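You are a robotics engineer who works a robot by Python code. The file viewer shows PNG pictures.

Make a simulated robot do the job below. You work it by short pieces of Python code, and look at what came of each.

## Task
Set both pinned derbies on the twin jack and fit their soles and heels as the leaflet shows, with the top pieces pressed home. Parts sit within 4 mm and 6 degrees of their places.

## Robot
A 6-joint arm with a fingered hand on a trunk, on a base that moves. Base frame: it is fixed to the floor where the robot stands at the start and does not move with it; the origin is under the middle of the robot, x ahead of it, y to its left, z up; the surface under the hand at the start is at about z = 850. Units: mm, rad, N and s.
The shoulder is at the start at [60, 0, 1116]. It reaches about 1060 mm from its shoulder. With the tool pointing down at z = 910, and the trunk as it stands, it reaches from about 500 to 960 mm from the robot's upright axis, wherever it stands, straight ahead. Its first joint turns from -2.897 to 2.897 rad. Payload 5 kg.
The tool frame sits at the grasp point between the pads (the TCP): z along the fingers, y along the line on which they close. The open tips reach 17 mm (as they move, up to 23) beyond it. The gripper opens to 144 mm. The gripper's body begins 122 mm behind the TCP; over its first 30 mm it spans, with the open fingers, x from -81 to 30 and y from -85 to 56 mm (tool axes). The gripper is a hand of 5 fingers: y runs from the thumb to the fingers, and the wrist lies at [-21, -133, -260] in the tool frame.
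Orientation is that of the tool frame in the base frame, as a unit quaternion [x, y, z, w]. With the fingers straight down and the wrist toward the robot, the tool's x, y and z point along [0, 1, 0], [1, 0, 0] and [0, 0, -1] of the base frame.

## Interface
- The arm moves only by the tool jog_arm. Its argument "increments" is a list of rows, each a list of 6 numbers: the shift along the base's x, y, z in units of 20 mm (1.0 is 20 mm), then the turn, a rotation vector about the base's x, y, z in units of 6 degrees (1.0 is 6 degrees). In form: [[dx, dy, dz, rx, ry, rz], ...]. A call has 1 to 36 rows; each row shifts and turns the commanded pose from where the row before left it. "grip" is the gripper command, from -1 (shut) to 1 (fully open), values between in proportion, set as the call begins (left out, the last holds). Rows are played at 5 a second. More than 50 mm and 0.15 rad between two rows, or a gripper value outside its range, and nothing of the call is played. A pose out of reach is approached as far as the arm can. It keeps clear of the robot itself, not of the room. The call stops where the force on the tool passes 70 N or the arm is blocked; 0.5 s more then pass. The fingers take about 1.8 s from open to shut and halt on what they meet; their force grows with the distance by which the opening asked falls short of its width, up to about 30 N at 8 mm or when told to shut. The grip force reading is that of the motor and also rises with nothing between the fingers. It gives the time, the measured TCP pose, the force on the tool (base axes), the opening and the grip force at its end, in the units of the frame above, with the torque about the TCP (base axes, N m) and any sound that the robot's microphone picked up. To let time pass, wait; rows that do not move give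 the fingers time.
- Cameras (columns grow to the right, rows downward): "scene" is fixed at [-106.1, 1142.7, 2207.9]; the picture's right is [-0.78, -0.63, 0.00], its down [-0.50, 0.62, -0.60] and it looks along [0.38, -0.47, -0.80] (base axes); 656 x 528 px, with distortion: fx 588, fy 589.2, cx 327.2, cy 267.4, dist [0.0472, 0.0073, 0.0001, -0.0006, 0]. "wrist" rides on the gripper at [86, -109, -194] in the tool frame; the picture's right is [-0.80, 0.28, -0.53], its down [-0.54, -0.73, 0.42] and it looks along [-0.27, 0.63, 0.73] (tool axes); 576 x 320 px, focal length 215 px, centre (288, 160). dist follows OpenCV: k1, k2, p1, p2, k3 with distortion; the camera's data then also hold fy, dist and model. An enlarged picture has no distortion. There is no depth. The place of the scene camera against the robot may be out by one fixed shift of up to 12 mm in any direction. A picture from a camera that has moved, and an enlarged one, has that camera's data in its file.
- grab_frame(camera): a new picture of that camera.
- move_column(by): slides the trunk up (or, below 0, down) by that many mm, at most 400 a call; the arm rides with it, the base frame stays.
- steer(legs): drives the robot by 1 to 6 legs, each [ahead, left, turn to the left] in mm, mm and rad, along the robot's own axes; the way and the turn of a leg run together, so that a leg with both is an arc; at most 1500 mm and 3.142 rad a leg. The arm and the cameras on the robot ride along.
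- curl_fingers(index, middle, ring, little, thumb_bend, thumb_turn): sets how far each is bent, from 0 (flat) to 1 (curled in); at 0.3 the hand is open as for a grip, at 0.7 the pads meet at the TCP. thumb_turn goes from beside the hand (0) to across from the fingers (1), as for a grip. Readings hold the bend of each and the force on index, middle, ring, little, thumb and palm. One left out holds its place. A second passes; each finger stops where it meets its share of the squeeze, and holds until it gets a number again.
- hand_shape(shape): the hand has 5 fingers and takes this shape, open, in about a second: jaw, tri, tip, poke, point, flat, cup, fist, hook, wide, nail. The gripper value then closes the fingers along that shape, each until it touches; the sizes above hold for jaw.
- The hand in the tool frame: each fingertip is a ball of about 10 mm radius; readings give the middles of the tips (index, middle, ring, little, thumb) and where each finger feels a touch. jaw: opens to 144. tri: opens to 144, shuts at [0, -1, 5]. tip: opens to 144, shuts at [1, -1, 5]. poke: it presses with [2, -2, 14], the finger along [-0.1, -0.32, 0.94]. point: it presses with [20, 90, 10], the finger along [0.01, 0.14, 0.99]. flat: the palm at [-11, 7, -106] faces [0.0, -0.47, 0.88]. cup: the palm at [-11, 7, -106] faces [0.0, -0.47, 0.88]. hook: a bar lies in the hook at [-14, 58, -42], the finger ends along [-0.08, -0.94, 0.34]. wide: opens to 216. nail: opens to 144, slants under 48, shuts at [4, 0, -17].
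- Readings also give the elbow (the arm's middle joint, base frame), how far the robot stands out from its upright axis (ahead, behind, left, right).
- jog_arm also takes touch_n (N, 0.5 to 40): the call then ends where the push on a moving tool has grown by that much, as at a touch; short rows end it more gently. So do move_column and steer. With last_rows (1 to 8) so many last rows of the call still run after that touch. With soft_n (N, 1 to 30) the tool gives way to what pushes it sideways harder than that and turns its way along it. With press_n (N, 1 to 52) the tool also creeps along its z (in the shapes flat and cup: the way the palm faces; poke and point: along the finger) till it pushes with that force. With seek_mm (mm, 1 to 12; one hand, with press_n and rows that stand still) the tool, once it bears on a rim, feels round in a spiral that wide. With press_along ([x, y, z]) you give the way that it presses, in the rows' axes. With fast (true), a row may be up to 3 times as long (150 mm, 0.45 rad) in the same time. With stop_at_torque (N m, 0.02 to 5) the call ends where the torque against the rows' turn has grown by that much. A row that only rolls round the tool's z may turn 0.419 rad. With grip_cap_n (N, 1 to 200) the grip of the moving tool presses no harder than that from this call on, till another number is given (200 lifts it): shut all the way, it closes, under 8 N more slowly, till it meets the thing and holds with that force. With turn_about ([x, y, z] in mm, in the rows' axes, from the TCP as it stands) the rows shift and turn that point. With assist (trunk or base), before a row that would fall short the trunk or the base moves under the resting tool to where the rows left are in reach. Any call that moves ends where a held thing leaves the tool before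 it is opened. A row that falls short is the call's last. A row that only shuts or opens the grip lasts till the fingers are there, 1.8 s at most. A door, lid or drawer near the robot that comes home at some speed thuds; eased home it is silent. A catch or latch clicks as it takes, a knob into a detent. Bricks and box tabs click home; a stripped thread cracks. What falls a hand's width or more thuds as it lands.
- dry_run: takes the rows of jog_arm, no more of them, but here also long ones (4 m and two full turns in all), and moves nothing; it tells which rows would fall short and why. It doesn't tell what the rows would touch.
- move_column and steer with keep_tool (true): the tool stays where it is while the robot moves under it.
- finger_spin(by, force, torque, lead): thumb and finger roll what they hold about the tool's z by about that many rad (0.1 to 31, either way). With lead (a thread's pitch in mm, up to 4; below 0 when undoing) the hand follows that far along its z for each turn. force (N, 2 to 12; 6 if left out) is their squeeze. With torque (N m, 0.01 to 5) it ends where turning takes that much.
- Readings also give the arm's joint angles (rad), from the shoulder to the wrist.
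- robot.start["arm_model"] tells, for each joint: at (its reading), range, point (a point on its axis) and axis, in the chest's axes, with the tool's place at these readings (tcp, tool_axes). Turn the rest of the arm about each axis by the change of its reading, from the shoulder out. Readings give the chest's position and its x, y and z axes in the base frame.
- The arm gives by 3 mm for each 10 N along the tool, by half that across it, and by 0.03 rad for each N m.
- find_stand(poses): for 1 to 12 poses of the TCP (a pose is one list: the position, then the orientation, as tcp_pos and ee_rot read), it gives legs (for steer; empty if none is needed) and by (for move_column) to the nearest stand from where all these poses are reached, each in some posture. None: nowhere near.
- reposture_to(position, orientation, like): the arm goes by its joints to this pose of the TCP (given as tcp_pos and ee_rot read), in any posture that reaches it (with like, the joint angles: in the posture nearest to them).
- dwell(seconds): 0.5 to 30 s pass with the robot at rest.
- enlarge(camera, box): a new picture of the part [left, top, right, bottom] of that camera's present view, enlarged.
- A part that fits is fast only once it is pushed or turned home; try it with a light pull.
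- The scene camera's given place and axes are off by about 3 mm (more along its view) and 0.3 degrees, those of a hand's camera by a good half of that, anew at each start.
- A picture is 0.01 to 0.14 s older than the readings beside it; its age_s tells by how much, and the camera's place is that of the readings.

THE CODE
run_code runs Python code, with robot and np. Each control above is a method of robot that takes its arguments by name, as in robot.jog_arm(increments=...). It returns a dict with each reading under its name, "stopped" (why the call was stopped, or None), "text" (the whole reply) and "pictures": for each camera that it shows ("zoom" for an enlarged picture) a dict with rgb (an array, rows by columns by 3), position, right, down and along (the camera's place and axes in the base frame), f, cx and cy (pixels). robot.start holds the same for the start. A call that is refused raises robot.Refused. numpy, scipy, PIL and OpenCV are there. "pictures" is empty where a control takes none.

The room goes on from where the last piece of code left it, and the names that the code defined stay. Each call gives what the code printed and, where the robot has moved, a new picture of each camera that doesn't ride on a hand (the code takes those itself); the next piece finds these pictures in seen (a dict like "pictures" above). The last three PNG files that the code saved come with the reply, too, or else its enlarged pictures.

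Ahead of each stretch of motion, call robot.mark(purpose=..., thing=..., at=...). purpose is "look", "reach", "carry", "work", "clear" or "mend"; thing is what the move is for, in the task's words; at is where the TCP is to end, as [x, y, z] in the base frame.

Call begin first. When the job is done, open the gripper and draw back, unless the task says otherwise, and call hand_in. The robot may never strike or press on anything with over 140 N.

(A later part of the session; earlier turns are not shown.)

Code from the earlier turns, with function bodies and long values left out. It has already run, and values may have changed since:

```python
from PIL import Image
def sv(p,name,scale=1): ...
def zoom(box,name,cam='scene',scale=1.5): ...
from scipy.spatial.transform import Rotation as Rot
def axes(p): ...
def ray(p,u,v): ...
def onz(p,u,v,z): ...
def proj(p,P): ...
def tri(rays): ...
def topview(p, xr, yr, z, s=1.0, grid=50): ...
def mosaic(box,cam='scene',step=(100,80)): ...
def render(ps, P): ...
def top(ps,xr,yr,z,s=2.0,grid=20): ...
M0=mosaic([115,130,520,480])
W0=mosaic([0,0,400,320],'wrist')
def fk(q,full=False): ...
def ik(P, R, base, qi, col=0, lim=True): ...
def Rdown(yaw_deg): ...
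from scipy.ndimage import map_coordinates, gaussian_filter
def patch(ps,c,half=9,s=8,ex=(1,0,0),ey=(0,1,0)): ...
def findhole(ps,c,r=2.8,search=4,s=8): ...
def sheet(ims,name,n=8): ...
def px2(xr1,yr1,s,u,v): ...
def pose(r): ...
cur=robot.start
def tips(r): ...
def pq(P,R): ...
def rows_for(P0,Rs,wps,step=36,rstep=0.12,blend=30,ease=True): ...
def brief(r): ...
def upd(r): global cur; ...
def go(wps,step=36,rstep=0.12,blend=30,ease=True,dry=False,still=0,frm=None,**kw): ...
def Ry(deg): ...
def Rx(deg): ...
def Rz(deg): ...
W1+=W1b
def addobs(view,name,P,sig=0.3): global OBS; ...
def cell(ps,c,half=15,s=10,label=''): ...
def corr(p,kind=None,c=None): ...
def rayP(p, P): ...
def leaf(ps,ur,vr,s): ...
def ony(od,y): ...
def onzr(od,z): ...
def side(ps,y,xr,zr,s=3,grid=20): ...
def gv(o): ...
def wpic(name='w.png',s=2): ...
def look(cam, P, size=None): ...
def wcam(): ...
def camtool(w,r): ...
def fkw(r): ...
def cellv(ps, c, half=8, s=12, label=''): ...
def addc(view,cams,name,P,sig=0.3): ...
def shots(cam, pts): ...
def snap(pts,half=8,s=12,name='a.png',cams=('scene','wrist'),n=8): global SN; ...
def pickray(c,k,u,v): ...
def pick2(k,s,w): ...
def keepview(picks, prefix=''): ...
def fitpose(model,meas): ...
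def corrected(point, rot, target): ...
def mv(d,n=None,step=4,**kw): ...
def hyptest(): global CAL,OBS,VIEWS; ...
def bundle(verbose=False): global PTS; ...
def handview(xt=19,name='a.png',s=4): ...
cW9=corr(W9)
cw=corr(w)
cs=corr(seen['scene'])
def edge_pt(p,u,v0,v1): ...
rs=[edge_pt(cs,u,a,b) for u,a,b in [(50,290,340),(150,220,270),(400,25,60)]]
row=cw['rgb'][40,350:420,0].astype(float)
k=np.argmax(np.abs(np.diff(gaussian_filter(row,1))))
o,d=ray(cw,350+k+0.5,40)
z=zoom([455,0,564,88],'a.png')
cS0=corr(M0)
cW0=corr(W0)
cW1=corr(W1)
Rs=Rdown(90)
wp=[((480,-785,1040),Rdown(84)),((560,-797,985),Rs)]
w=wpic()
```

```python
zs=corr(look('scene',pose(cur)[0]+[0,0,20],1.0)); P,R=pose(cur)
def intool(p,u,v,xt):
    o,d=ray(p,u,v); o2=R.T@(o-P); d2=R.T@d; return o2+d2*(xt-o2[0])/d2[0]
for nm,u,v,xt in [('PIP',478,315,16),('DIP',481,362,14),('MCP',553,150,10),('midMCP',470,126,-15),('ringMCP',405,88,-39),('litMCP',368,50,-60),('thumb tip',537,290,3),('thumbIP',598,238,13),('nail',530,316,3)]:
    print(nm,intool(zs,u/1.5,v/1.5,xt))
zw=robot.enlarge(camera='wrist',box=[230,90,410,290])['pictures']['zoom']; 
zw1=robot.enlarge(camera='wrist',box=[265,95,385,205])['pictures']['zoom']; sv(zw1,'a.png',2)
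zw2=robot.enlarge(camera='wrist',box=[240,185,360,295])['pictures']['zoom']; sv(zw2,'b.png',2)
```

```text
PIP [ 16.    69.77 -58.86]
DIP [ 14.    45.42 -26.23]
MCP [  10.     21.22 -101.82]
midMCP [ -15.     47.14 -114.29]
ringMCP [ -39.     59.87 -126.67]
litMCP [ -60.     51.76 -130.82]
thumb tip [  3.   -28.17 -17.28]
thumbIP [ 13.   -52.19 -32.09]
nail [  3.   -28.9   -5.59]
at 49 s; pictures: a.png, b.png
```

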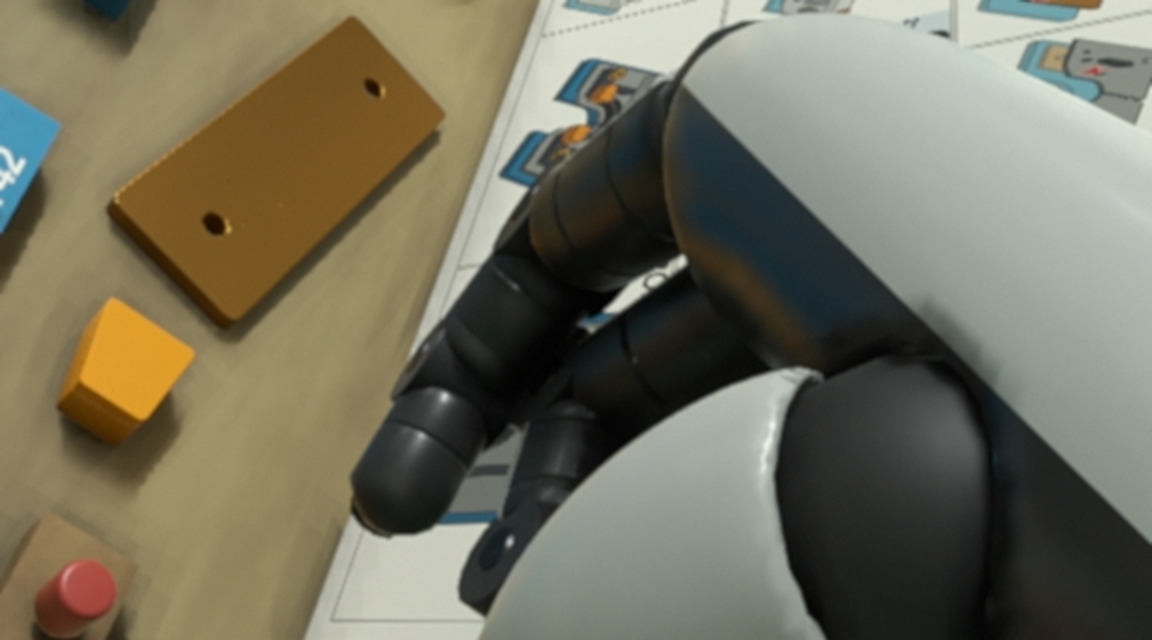

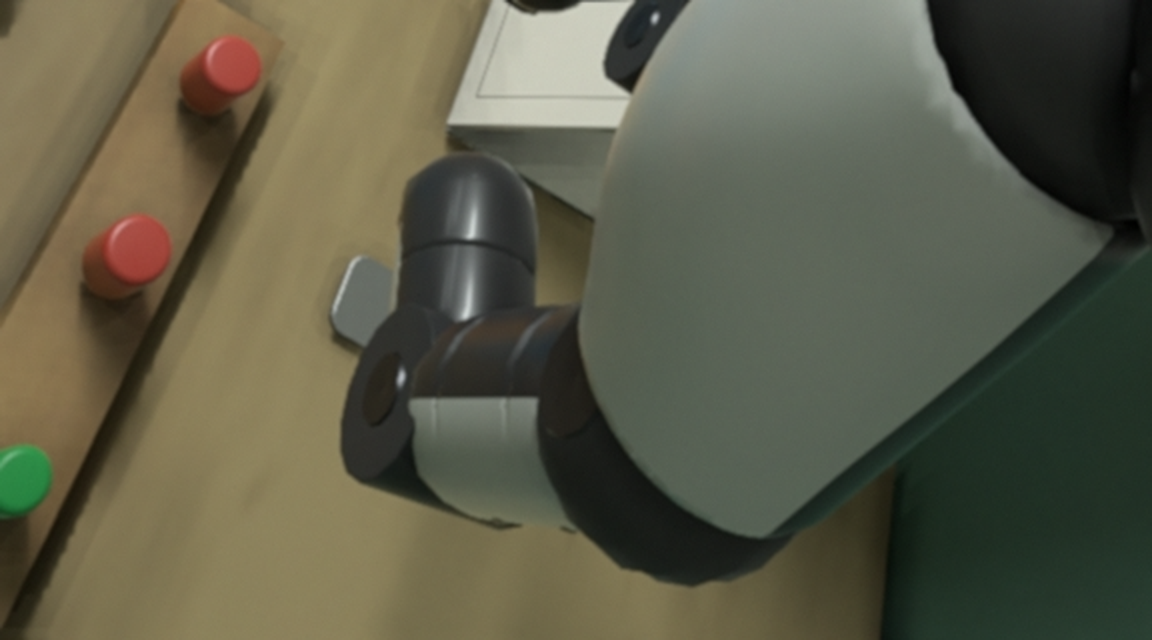

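```python
for nm,s_,w_ in [('PIP',(478,315),(513,222)),('DIP',(481,362),(418,362))]:
    Q,e=tri([ray(zs,s_[0]/1.5,s_[1]/1.5),ray(corr(zw1),w_[0]/2,w_[1]/2)]); print(nm,R.T@(Q-P),e)
Q,e=tri([ray(zs,229/1.5,662/1.5),ray(corr(zw2),447/2,126/2)]); print('leaflet corner',Q,e)
Q,e=tri([ray(zs,308/1.5,623/1.5),ray(corr(zw2),357/2,257/2)]); print('shank corner',Q,e)
Q,e=tri([ray(zs,330/1.5,601/1.5),ray(corr(zw2),331/2,317/2)]); print('shank corner',Q,e)
print(onz(corr(zw2),343/2,288/2,856),onz(corr(zw2),343/2,288/2,853), P+R@np.array([86.3,-108.4,-193.6]), zw2['position'])
```

```text
PIP [ 14.21  63.12 -54.52] [0.55, 0.55]
DIP [ 12.91  45.81 -27.01] [1.33, 1.33]
leaflet corner [ 609.2  -733.06  857.07] [0.77, 0.77]
shank corner [ 598.09 -780.72  854.88] [0.98, 0.98]
shank corner [ 597.44 -798.65  855.85] [0.6, 0.6]
[ 598.2  -790.27  856.  ] [ 599.33 -789.19  853.  ] [ 474.42 -905.57 1176.8 ] [ 475.8 -905.  1177.3]
at 49 s; pictures: none, as the robot has not moved
```

```python
Rt=Rx(-4)@Rs
wp=[((590,-820,950),Rt),((679,-820,884),Rt),((679,-812,869),Rx(-2)@Rs),((679,-798,864),Rx(0.5)@Rs)]
go(wp,dry=True)
go(wp,step=14,blend=8,rstep=0.04,grip=gv(38),still=1); print(cur['fingertips'])
P,R=pose(cur)
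zw2=robot.enlarge(camera='wrist',box=[210,145,370,295])['pictures']['zoom']; sv(zw2,'b.png',2)
sv(look('scene',(660,-780,900),1.0),'a.png',1.5)
Image.fromarray(top(corr(zw2),(590,720),(-830,-750),857,6,10)).save('c.png'); print(zw2['position']-R@np.array([86.3,-108.4,-193.6]))
```

```text
7 every row is in reach
fingertips at the last pose, as now bent (base frame): [[676.0, -771.0, 881.0], [692.0, -803.0, 932.0], [714.0, -809.0, 944.0], [731.0, -811.0, 953.0], [676.0, -826.0, 883.0]]
t=52.6 tcp [ 679.8 -797.9  864.3] yaw 90.00 z-axis [-0.004, 0.01, -1.0] F [0.5, -1.1, -0.2] T [0.07, 0.03, -0.01] open 36.2 gf 0.1 ff [0.8, 0.0, 0.0, 0.0, 0.0, 0.1] | stop: None 
[[3.1, 28.7, -15.6], [-13.1, -4.6, -67.2], [-34.4, -9.7, -78.6], [-51.9, -11.3, -87.0], [3.0, -31.2, -18.2]]
[ 680.33 -797.57  866.75]
at 53 s; pictures: scene, b.png, a.png, c.png
```

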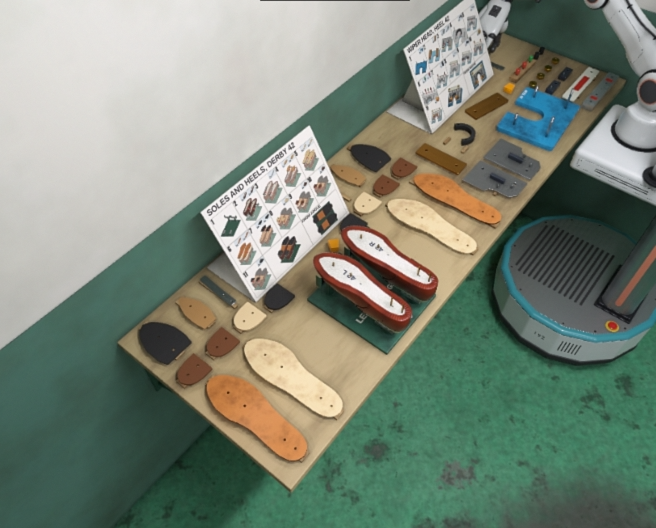

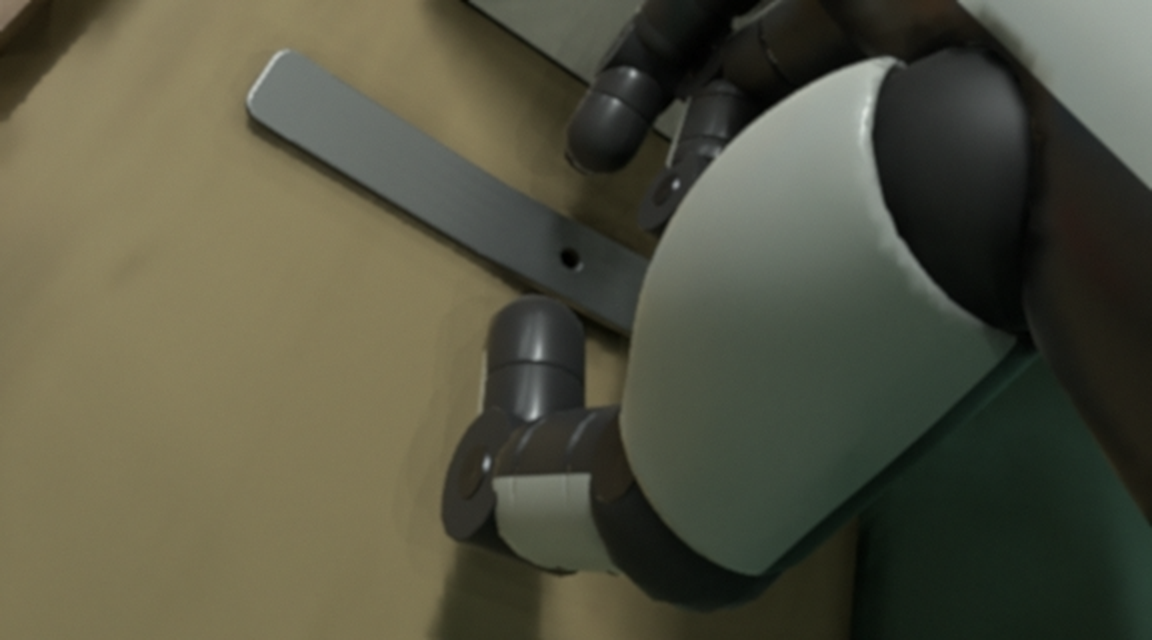

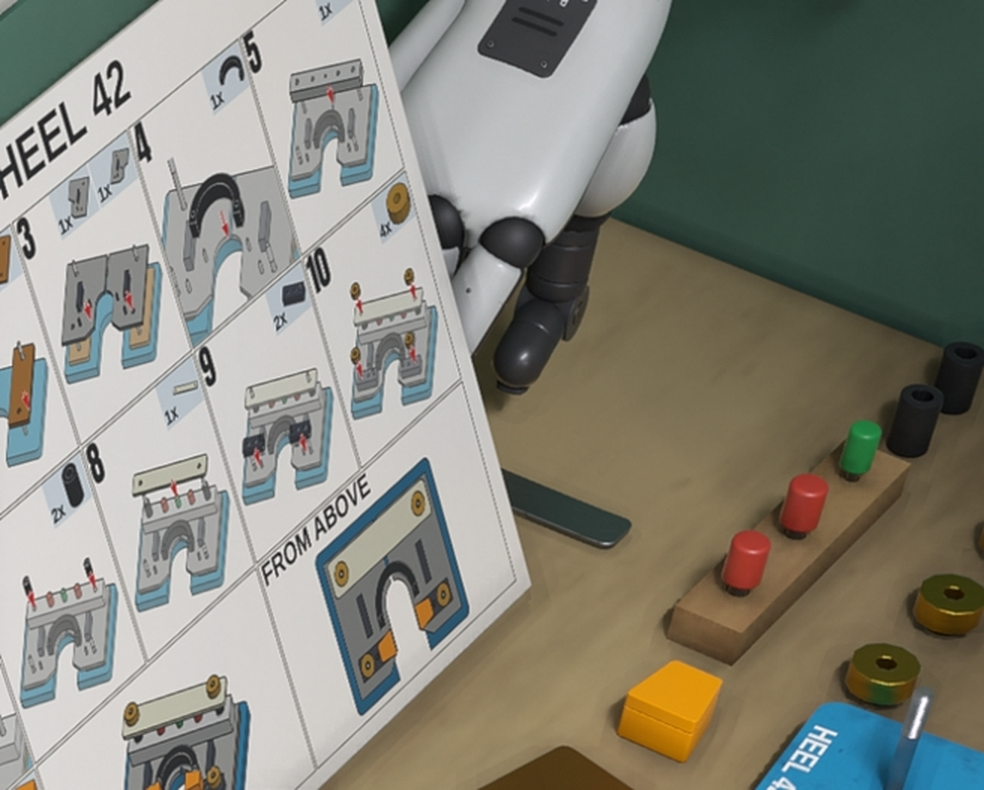

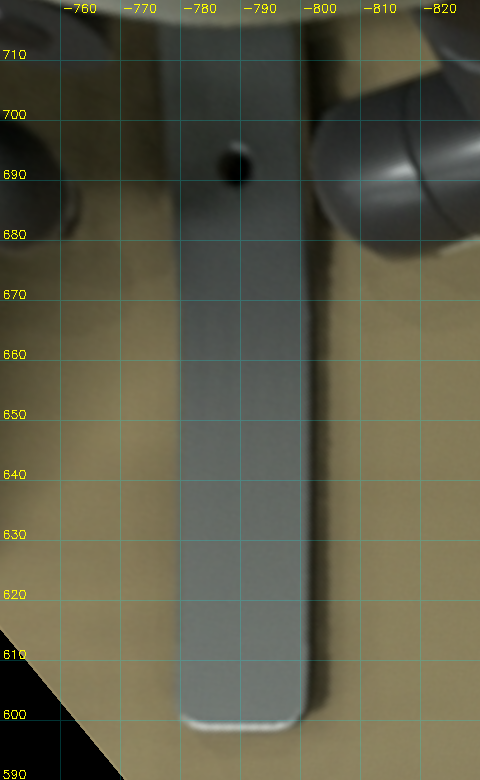

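```python
print(cur['text'])
```

```text
clock: 52.6
tcp_pos: [679.8, -797.9, 864.3]
ee_rot: [0.0, 1.0, 0.005, -0.002]
wrist_force: [0.5, -1.1, -0.2]
torque: [0.07, 0.03, -0.01]
opening: 36.2
grasp_force: 0.1
shape: nail
bend: [0.7, 0.93, 0.95, 0.96, 0.48, 1.0]
finger forces: [0.8, 0.0, 0.0, 0.0, 0.0, 0.1]
fingertips: [[3.1, 28.7, -15.6], [-13.1, -4.6, -67.2], [-34.4, -9.7, -78.6], [-51.9, -11.3, -87.0], [3.0, -31.2, -18.2]]
touch: [[14.0, 67.0, -81.4], -, -, -, -]
joint angles: [0.445, 1.079, 0.0, 0.89, 0.005, 1.826, -2.735]
elbow: [346.2, -759.6, 1248.0]
joints allow a turn about the tool's z of: [1.571, -0.175]
trunk travel left (down, up): [-525.0, 65.0]
robot x, y, heading: [-9.6, -615.1, -0.006]
stands out: [781.0, 319.0, 319.0, 378.0]
chest position: [-8.7, -617.8, 1115.2]
chest axes: [[1.0, -0.0063, -0.0017], [0.0063, 1.0, 0.0005], [0.0017, -0.0005, 1.0]]
at 53 s; pictures: none, as the robot has not moved
```

```python
Rg=Rx(2)@Rs
go([((685,-798,859),Rg),((685,-794,853.5),Rg)],step=5,blend=2,rstep=0.03,ease=False); print(cur.get('touch'))
upd(robot.jog_arm(increments=[[0]*6]*7,press_n=3)); print(cur['text'])
P,R=pose(cur)
zw2=robot.enlarge(camera='wrist',box=[230,155,350,265])['pictures']['zoom']; sv(zw2,'b.png',2);print(zw2['position']-R@np.array([86.3,-108.4,-193.6]))
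```

```text
t=53.7 tcp [ 682.7 -793.4  856.1] yaw 89.89 z-axis [0.0, 0.034, -0.999] F [-0.5, 0.3, 0.0] T [-0.03, -0.03, 0.0] open 36.2 gf 0.0 ff [0.0, 0.0, 0.1, 0.1, 0.0, 0.0] | stop: None 
None
t=55.4 tcp [ 684.3 -794.   846.5] yaw 89.89 z-axis [0.0, 0.034, -0.999] F [0.4, -0.1, -0.9] T [0.0, 0.03, 0.0] open 36.2 gf 0.0 ff [0.1, 0.1, 0.1, 0.0, 0.0, 0.1] | stop: None 
clock: 55.4
tcp_pos: [684.3, -794.0, 846.5]
ee_rot: [0.001, 1.0, 0.017, 0.0]
wrist_force: [0.4, -0.1, -0.9]
mean force: [0.29, -0.16, -0.03]
torque: [0.0, 0.03, 0.0]
opening: 36.2
grasp_force: 0.0
shape: nail
bend: [0.7, 0.93, 0.95, 0.96, 0.48, 1.0]
finger forces: [0.1, 0.1, 0.1, 0.0, 0.0, 0.1]
fingertips: [[3.1, 28.7, -15.6], [-13.1, -4.6, -67.2], [-34.4, -9.7, -78.6], [-51.9, -11.3, -87.0], [3.0, -31.2, -18.2]]
joint angles: [0.445, 1.126, 0.0, 0.859, 0.03, 1.824, -2.745]
elbow: [350.6, -765.1, 1233.1]
joints allow a turn about the tool's z of: [1.745, -0.175]
trunk travel left (down, up): [-525.0, 65.0]
robot x, y, heading: [-9.6, -615.1, -0.006]
stands out: [785.0, 319.0, 319.0, 381.0]
chest position: [-8.7, -617.7, 1115.1]
chest axes: [[1.0, -0.0063, -0.0017], [0.0063, 1.0, 0.0004], [0.0017, -0.0004, 1.0]]
[ 684.32 -792.75  845.99]
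at 55 s; pictures: scene, b.png
```

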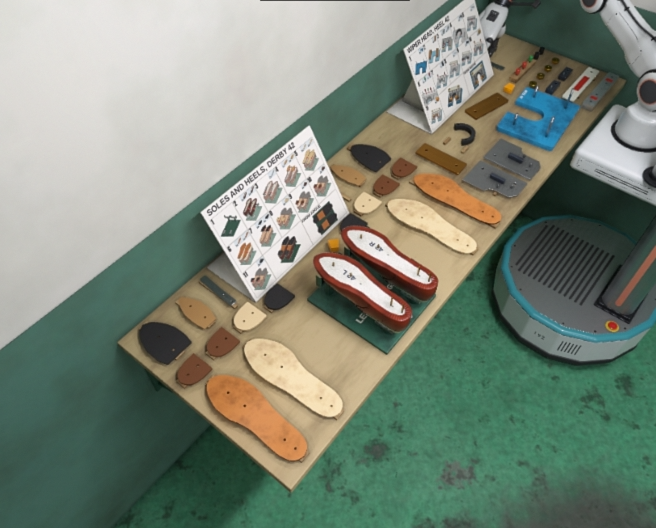

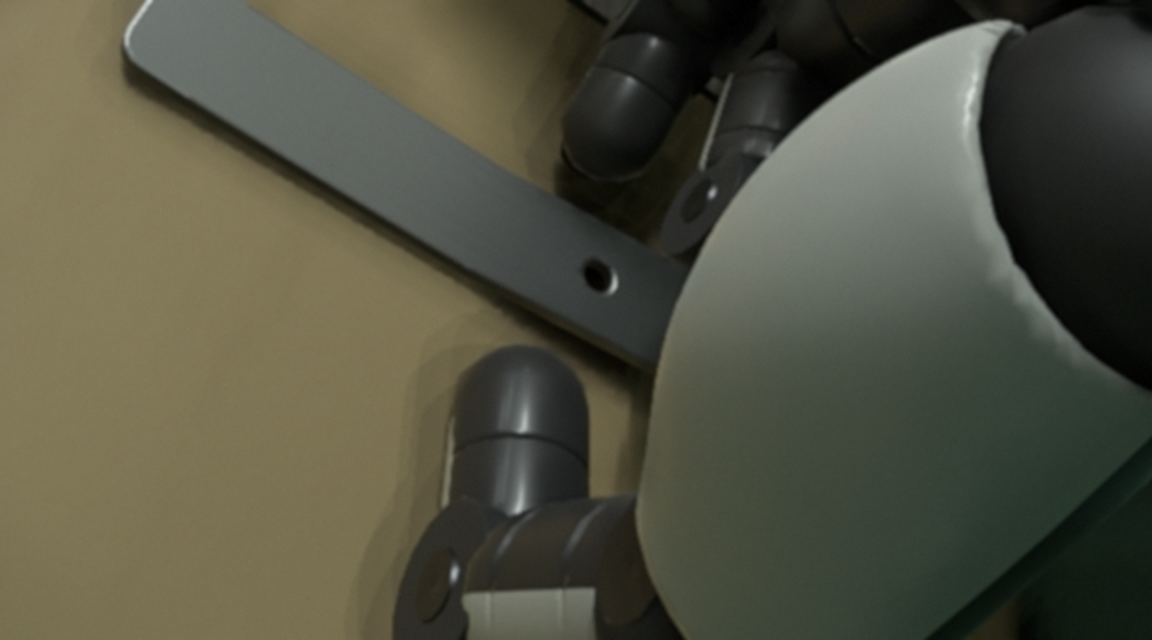

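```python
upd(robot.jog_arm(increments=[[0]*6]*7,press_n=3)); print(cur['mean force'],cur['fingertips'],cur.get('touch'))
P,R=pose(cur)
zw2=robot.enlarge(camera='wrist',box=[230,155,350,265])['pictures']['zoom']; sv(zw2,'b.png',2);print(zw2['position']-R@np.array([86.3,-108.4,-193.6]))
```

```text
t=57.2 tcp [ 683.5 -793.   844.3] yaw 89.89 z-axis [0.0, 0.032, -0.999] F [-0.1, -0.5, 3.7] T [-0.11, 0.0, -0.05] open 37.9 gf 0.1 ff [0.0, 0.1, 0.0, 0.0, 3.6, 0.1] | stop: None 
[-0.46, -0.06, 2.17] [[3.1, 28.7, -15.6], [-13.1, -4.6, -67.2], [-34.4, -9.7, -78.6], [-51.9, -11.3, -87.0], [2.3, -29.8, -18.1]] [None, None, None, None, [2.2, -29.8, -7.3]]
[ 683.82 -793.23  844.86]
at 57 s; pictures: scene, b.png
```

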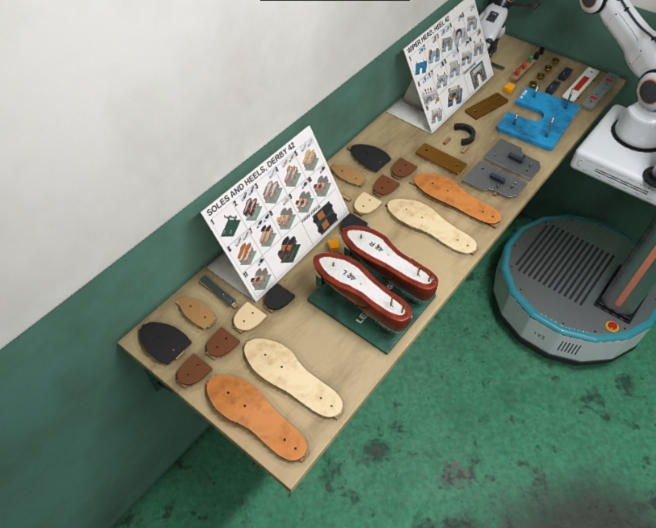

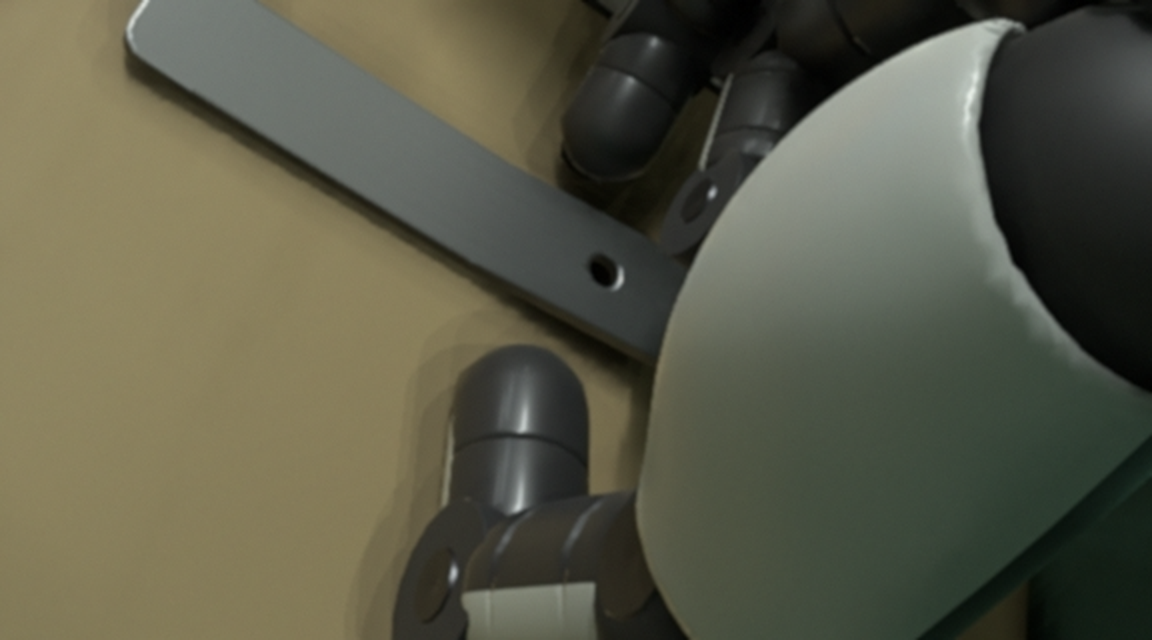

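```python
upd(robot.jog_arm(increments=[[0]*6]*8,press_n=3,grip=-1,grip_cap_n=6)); print(cur['mean force'],cur['fingertips'],cur.get('touch'))
zw2=robot.enlarge(camera='wrist',box=[230,155,350,265])['pictures']['zoom']; sv(zw2,'b.png',2)
```

```text
t=59.5 tcp [ 685.3 -793.3  844. ] yaw 90.00 z-axis [-0.002, 0.034, -0.999] F [0.0, 1.0, 2.1] T [0.0, 0.0, -0.02] open 14.9 gf 6.2 ff [7.8, 0.0, 0.1, 0.0, 5.7, 0.1] | stop: None 
[0.23, 0.7, 2.88] [[3.9, 16.0, -15.7], [-12.2, -4.2, -79.5], [-35.5, -9.3, -89.1], [-51.9, -8.8, -97.1], [3.1, -20.9, -17.4]] [[1.6, 8.7, -7.0], None, None, None, [-1.6, -14.1, -6.8]]
at 59 s; pictures: scene, b.png
```

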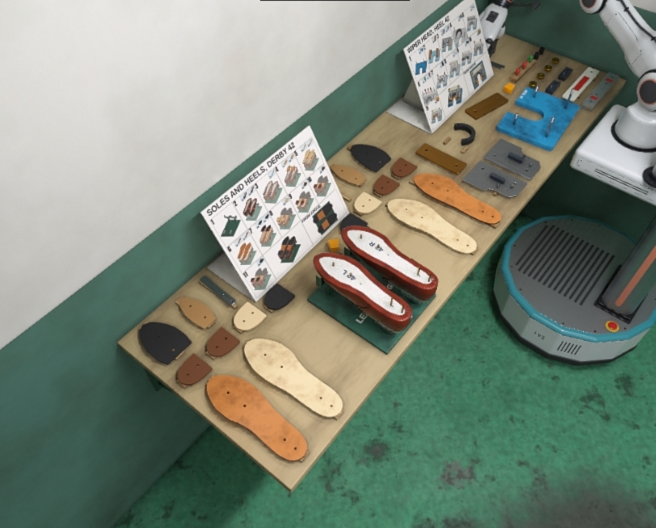

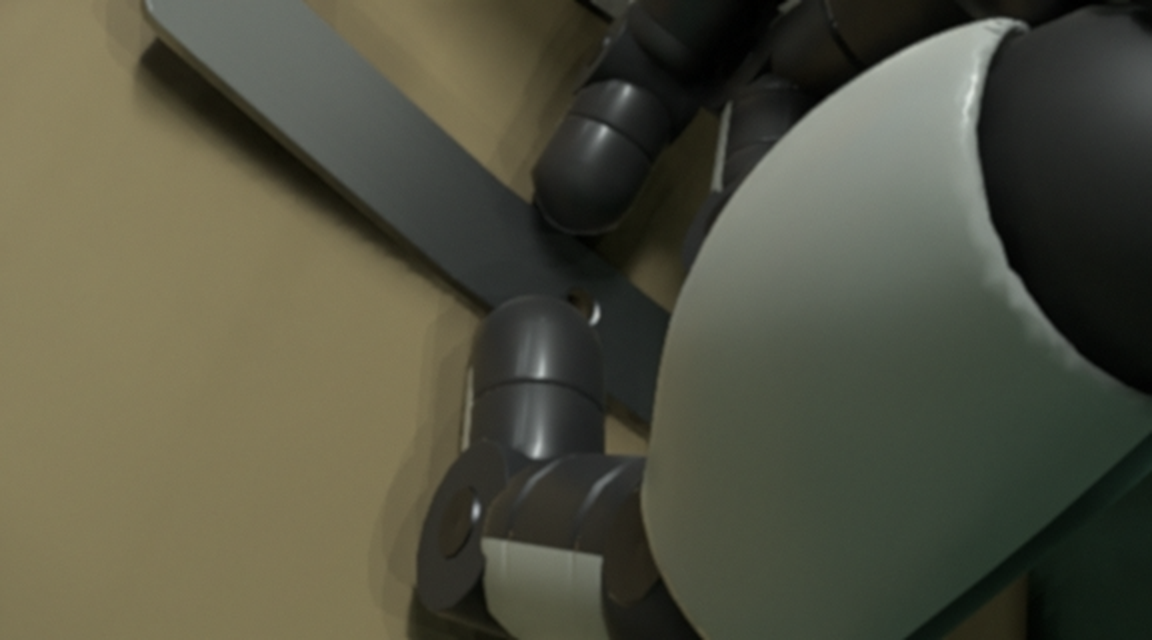

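```python
robot.mark(purpose='carry',thing='shank for the right derby',at=[290,306,985])
go([((685,-795,853),Rg),((685,-806,863),Rx(1)@Rs),((685,-816,870),Rx(-2)@Rs)],step=8,blend=3,rstep=0.03,ease=False,still=2); print(cur['mean force'],cur['fingertips'],cur.get('touch'))
zw2=robot.enlarge(camera='wrist',box=[230,145,350,265])['pictures']['zoom']; sv(zw2,'b.png',2)
sv(look('scene',(660,-800,880),0.8),'a.png',1.5)
```

```text
t=61.1 tcp [ 683.9 -817.   868.1] yaw 90.00 z-axis [0.002, -0.038, -0.999] F [0.0, 0.0, -0.5] T [0.02, -0.01, -0.03] open 14.1 gf 5.9 ff [5.0, 0.0, 0.0, 0.0, 5.0, 0.0] | stop: None 
[-0.4, -0.39, -0.89] [[3.9, 16.0, -15.7], [-11.8, -2.9, -82.9], [-36.6, -6.3, -93.5], [-52.5, -7.0, -99.7], [3.1, -21.7, -17.8]] [[-2.0, 9.3, -6.7], None, None, None, [-2.6, -13.8, -6.7]]
at 61 s; pictures: scene, b.png, a.png
```

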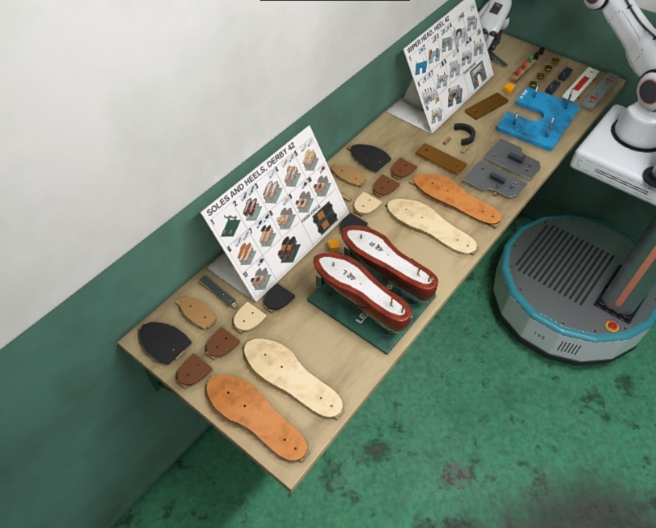

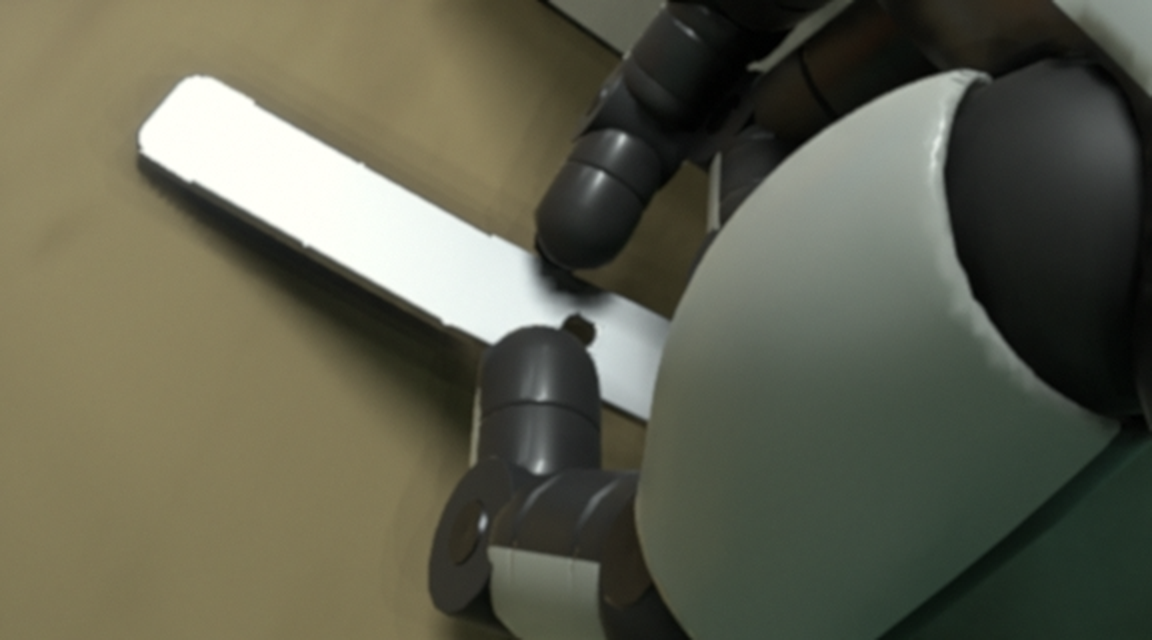

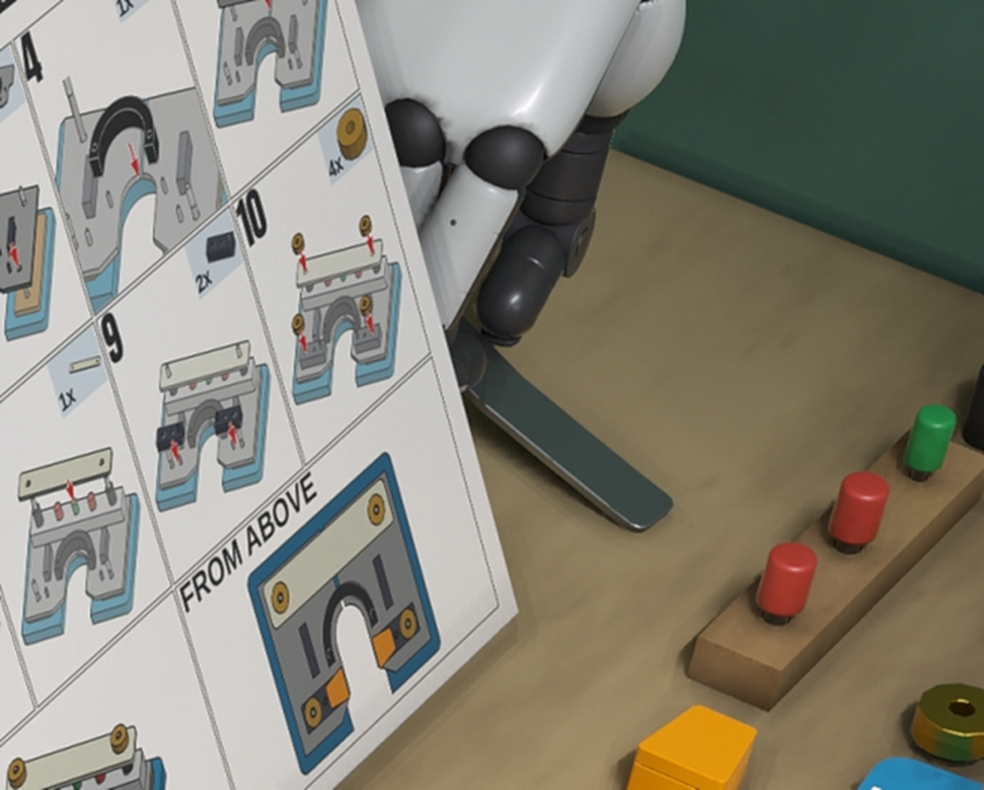

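```python
robot.mark(purpose='mend',thing='shank for the right derby',at=[667,-805,844])
Rg=Rx(1)@Rs
go([((685,-807,853),Rg),((685,-804,845.5),Rg)],step=7,blend=2,rstep=0.03,ease=False)
upd(robot.jog_arm(increments=[[0]*6]*2,grip=gv(34))); print(cur['fingertips'],cur.get('touch'))
P,R=pose(cur)
zw2=robot.enlarge(camera='wrist',box=[220,145,350,265])['pictures']['zoom']; sv(zw2,'b.png',2)
Image.fromarray(top(corr(zw2),(590,720),(-845,-765),856,6,10)).save('c.png'); print(zw2['position']-R@np.array([86.3,-108.4,-193.6]))
```

```text
t=62.3 tcp [ 684.6 -804.   846.1] yaw 90.00 z-axis [0.002, 0.016, -1.0] F [0.6, 0.1, 0.3] T [-0.01, 0.01, -0.02] open 14.0 gf 6.3 ff [4.7, 0.0, 0.0, 0.0, 4.7, 0.1] | stop: None 
t=63.8 tcp [ 684.3 -804.3  846.1] yaw 90.00 z-axis [0.002, 0.016, -1.0] F [0.6, 0.1, 0.4] T [-0.01, 0.02, 0.0] open 34.2 gf 0.0 ff [0.0, 0.1, 0.0, 0.1, 0.1, 0.0] | stop: None 
[[3.6, 27.7, -16.3], [-12.3, -4.7, -67.2], [-34.8, -9.6, -79.4], [-51.6, -11.0, -88.9], [3.7, -28.1, -17.9]] None
[ 685.29 -802.42  846.73]
at 64 s; pictures: scene, b.png, c.png
```

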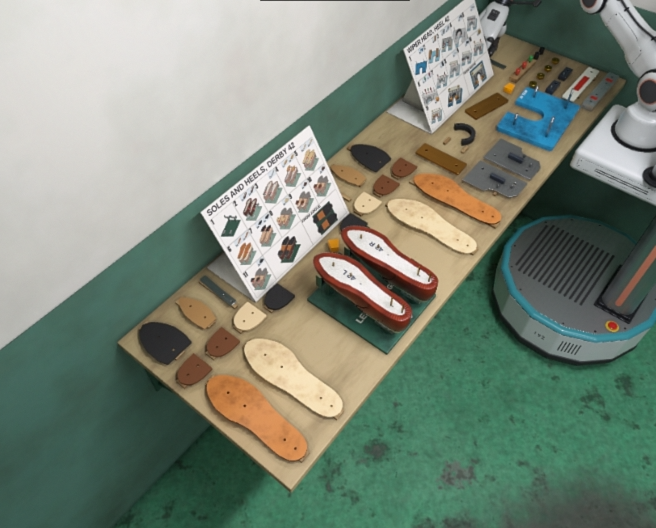

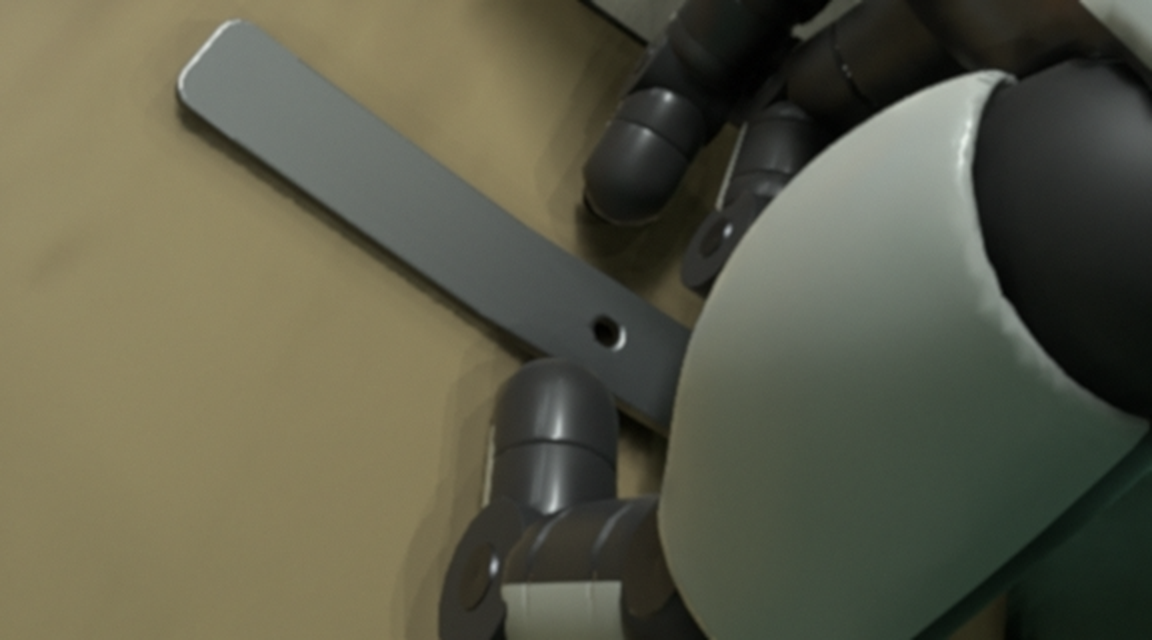

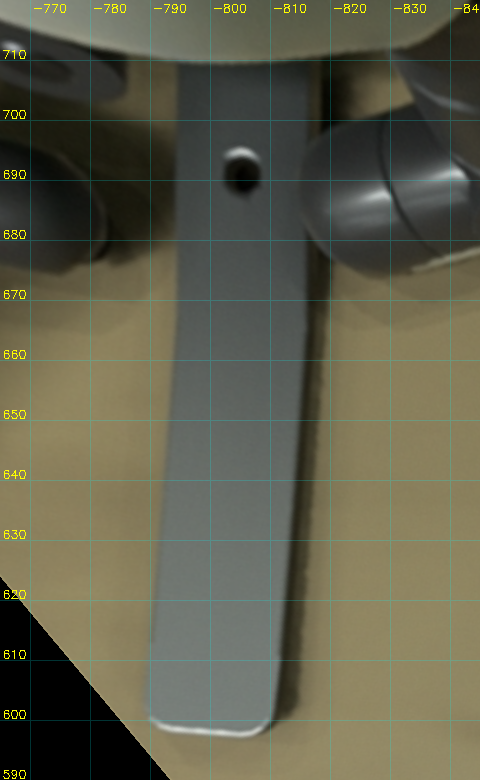

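```python
mv([-18.5,-1.5,0.5],n=3)
upd(robot.jog_arm(increments=[[0]*6]*6,press_n=3)); print(cur['mean force'],cur['fingertips'],cur.get('touch'))
if cur['wrist_force'][2]<1.5: upd(robot.jog_arm(increments=[[0]*6]*4,press_n=3)); print(cur['mean force'],cur.get('touch'))
upd(robot.jog_arm(increments=[[0]*6]*8,press_n=3,grip=-1,grip_cap_n=12)); print(cur['mean force'],cur['fingertips'],cur.get('touch'))
zw2=robot.enlarge(camera='wrist',box=[230,145,350,265])['pictures']['zoom']; sv(zw2,'b.png',2)
```

```text
t=64.8 tcp [ 665.2 -804.6  845.3] yaw 89.89 z-axis [0.004, 0.016, -1.0] F [-0.2, 0.0, 0.6] T [0.0, 0.03, -0.02] open 34.2 gf 0.2 ff [0.1, 0.0, 0.0, 0.0, 0.0, 0.0] | stop: None 
t=66.2 tcp [ 666.5 -803.8  843.9] yaw 90.11 z-axis [-0.0, 0.02, -1.0] F [-2.1, 0.8, 3.1] T [0.03, -0.02, 0.02] open 34.5 gf 0.0 ff [2.6, 0.1, 0.0, 0.0, 0.4, 0.0] | stop: None 
[-0.47, 0.08, 2.01] [[2.8, 26.5, -16.2], [-12.3, -4.7, -67.2], [-34.8, -9.6, -79.4], [-51.6, -10.6, -87.6], [3.7, -28.1, -17.9]] [[7.5, 22.1, -5.9], None, None, None, [3.4, -29.3, -7.2]]
t=68.3 tcp [ 667.  -803.4  843.8] yaw 90.00 z-axis [-0.002, 0.02, -1.0] F [0.3, 0.9, 2.0] T [0.03, 0.02, -0.04] open 15.7 gf 12.1 ff [12.6, 0.0, 0.1, 0.1, 10.0, 0.2] | stop: None 
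[0.28, 1.1, 3.07] [[4.1, 17.5, -15.2], [-12.1, -7.0, -78.6], [-35.1, -8.9, -87.7], [-50.4, -8.4, -97.2], [2.5, -21.4, -17.7]] [[0.4, 9.7, -8.4], None, None, None, [-2.2, -12.2, -6.8]]
at 68 s; pictures: scene, b.png
```

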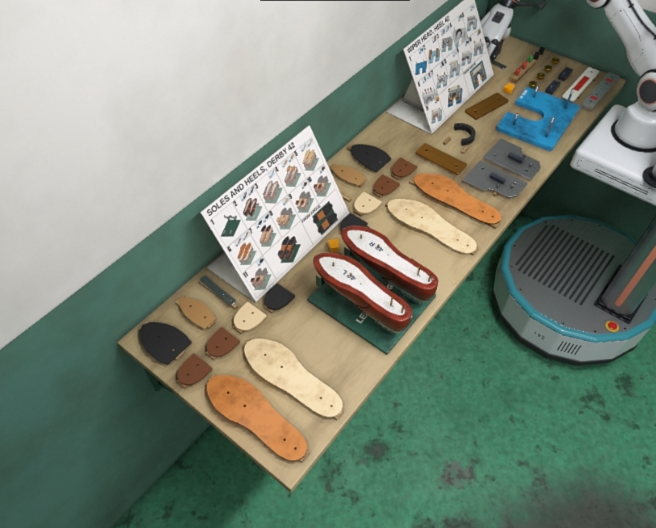

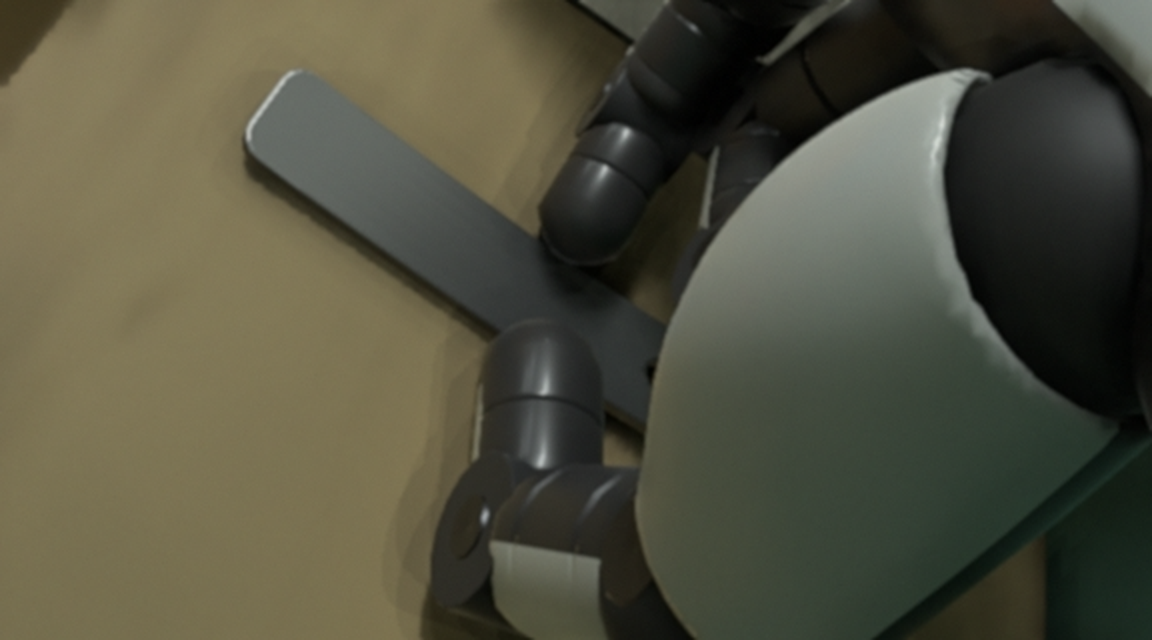

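```python
robot.mark(purpose='carry',thing='shank for the right derby',at=[304,306,985])
go([((667,-805,853),Rg),((665,-812,863),Rx(-1)@Rs),((660,-819,876),Rx(-4)@Rs)],step=8,blend=3,rstep=0.03,ease=False,still=1); print(cur['fingertips'],cur.get('touch'))
zw2=robot.enlarge(camera='wrist',box=[230,145,350,265])['pictures']['zoom']; sv(zw2,'b.png',2)
sv(look('scene',(660,-800,880),0.8),'a.png',1.5)
```

```text
t=69.9 tcp [ 660.2 -819.5  876. ] yaw 90.11 z-axis [0.002, -0.068, -0.998] F [-0.1, 0.4, -0.6] T [0.01, -0.02, -0.02] open 15.0 gf 11.7 ff [9.7, 0.0, 0.0, 0.0, 9.7, 0.1] | stop: None 
[[4.1, 17.5, -15.2], [-11.7, -2.9, -83.2], [-34.9, -7.4, -92.9], [-52.2, -6.5, -99.4], [2.5, -21.4, -17.7]] [[-1.9, 9.8, -8.4], None, None, None, [-1.5, -12.4, -7.8]]
at 70 s; pictures: scene, b.png, a.png
```

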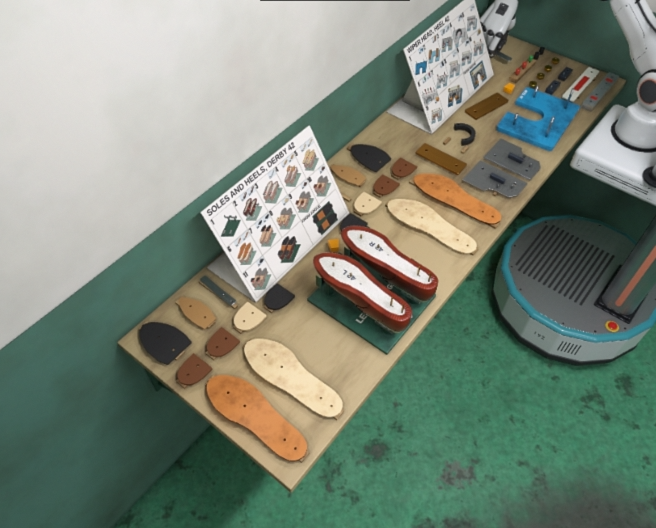

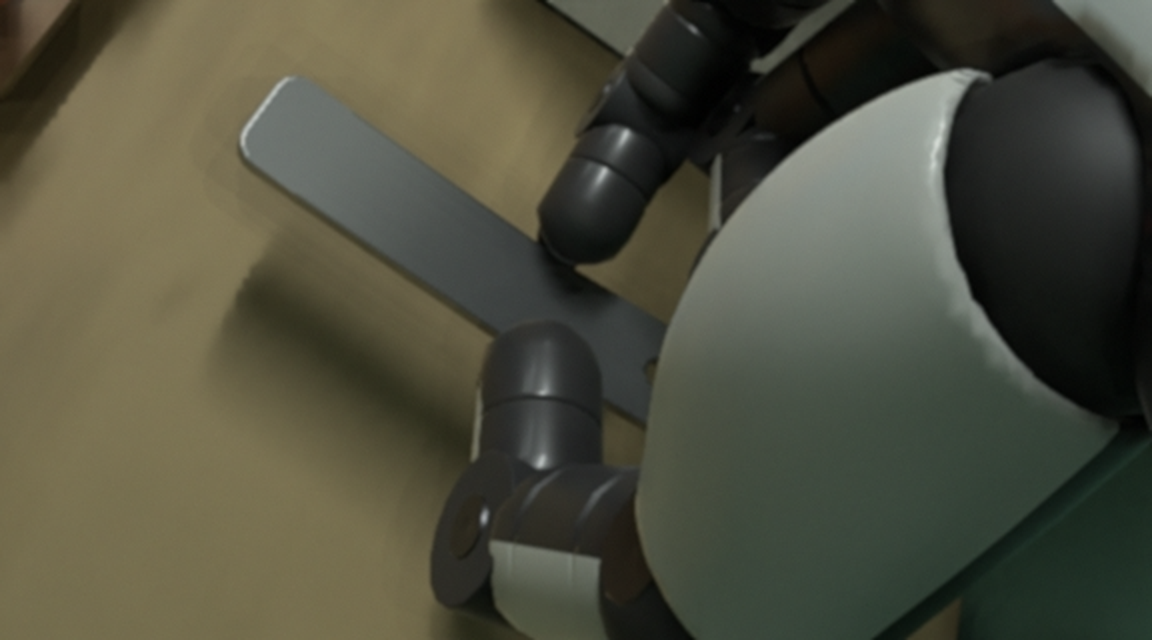

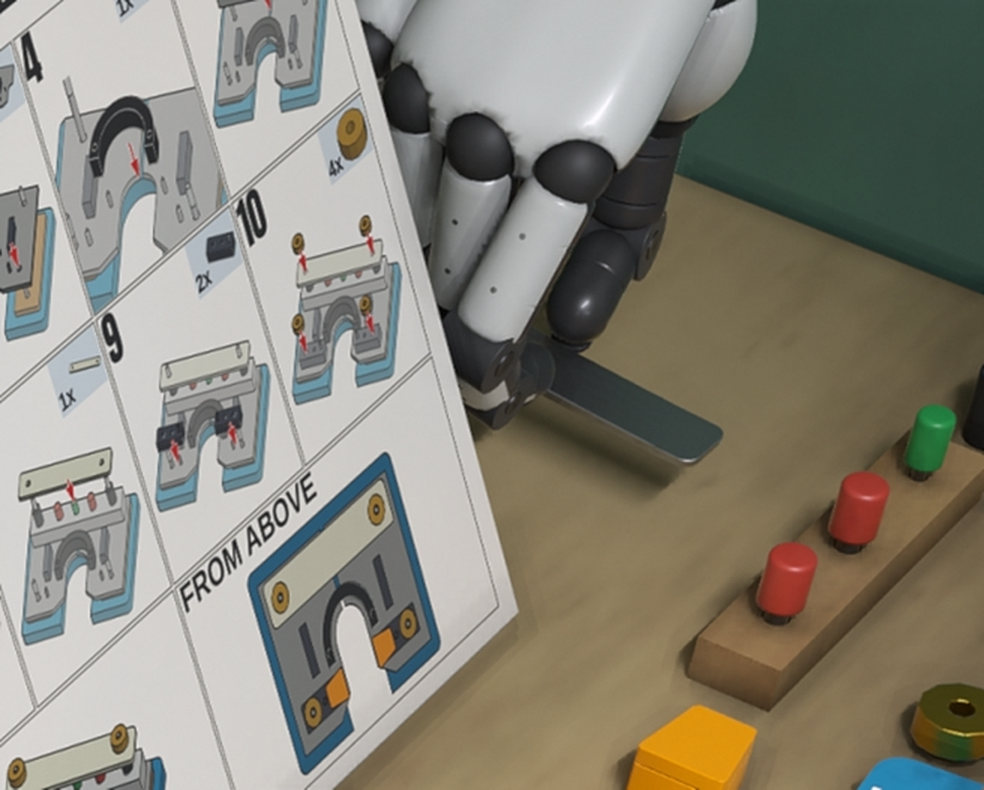

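```python
def simpath(wps,step=36,rstep=0.12,blend=30,show=4):
    P,R=pose(cur); q=np.array(cur['joint angles']); base=cur['robot x, y, heading']; col=cur['chest position'][2]-1116
    rows=rows_for(P,R,wps,step,rstep,blend); mx=0
    for i,r in enumerate(rows):
        P=P+np.array(r[:3])*20; R=Rot.from_rotvec(np.array(r[3:])*np.radians(6)).as_matrix()@R
        q2,e=ik(P,R,base,q,col); mx=max(mx,np.abs(q2-q).max()); q=q2
        if i%show==0 or e>1 or i==len(rows)-1: print(i,P,q,round(e,1))
    print('max joint step',mx)
wp=[((640,-820,895),Rx(-4)@Rs),((585,-818,945),Rx(-3)@Rs),((510,-775,1015),Rdown(72)),((430,-630,1080),Rdown(0)),((355,-510,1090),Rdown(-90))]
simpath(wp,step=26,rstep=0.125,blend=15); go(wp,step=26,rstep=0.125,blend=15,dry=True)
```

```text
0 [ 650.79 -819.73  884.85] [ 0.47  0.94  0.    1.07 -0.02  1.73 -2.72] 0.0
4 [ 575.4  -812.45  953.96] [ 0.52  0.65  0.    1.4   0.    1.71 -2.75] 0.0
8 [ 508.68 -771.15 1015.93] [ 0.58  0.3   0.    1.78  0.19  1.55 -2.52] 0.0
12 [ 476.39 -714.07 1042.31] [ 0.53 -0.06  0.    2.14  0.44  1.16 -1.99] 0.0
16 [ 444.73 -656.71 1068.03] [ 0.32 -0.42  0.    2.4   0.33  0.78 -1.1 ] 0.0
20 [ 417.31 -609.7  1081.69] [-0.1  -0.61  0.    2.49 -0.55  0.79  0.36] 0.0
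24 [ 393.57 -571.72 1084.86] [-0.49 -0.51  0.    2.42 -1.06  1.31  1.16] 0.0
28 [ 369.84 -533.74 1088.02] [-0.68 -0.3   0.    2.25 -1.15  1.77  1.53] 0.0
31 [ 355. -510. 1090.] [-0.71 -0.18  0.    2.14 -1.13  1.99  1.7 ] 0.0
max joint step 0.39083760806265183
32 every row is in reach
fingertips at the last pose, as now bent (base frame): [[358.0, -527.0, 1105.0], [342.0, -507.0, 1173.0], [319.0, -503.0, 1183.0], [302.0, -503.0, 1190.0], [357.0, -489.0, 1108.0]]
at 70 s; pictures: scene
```

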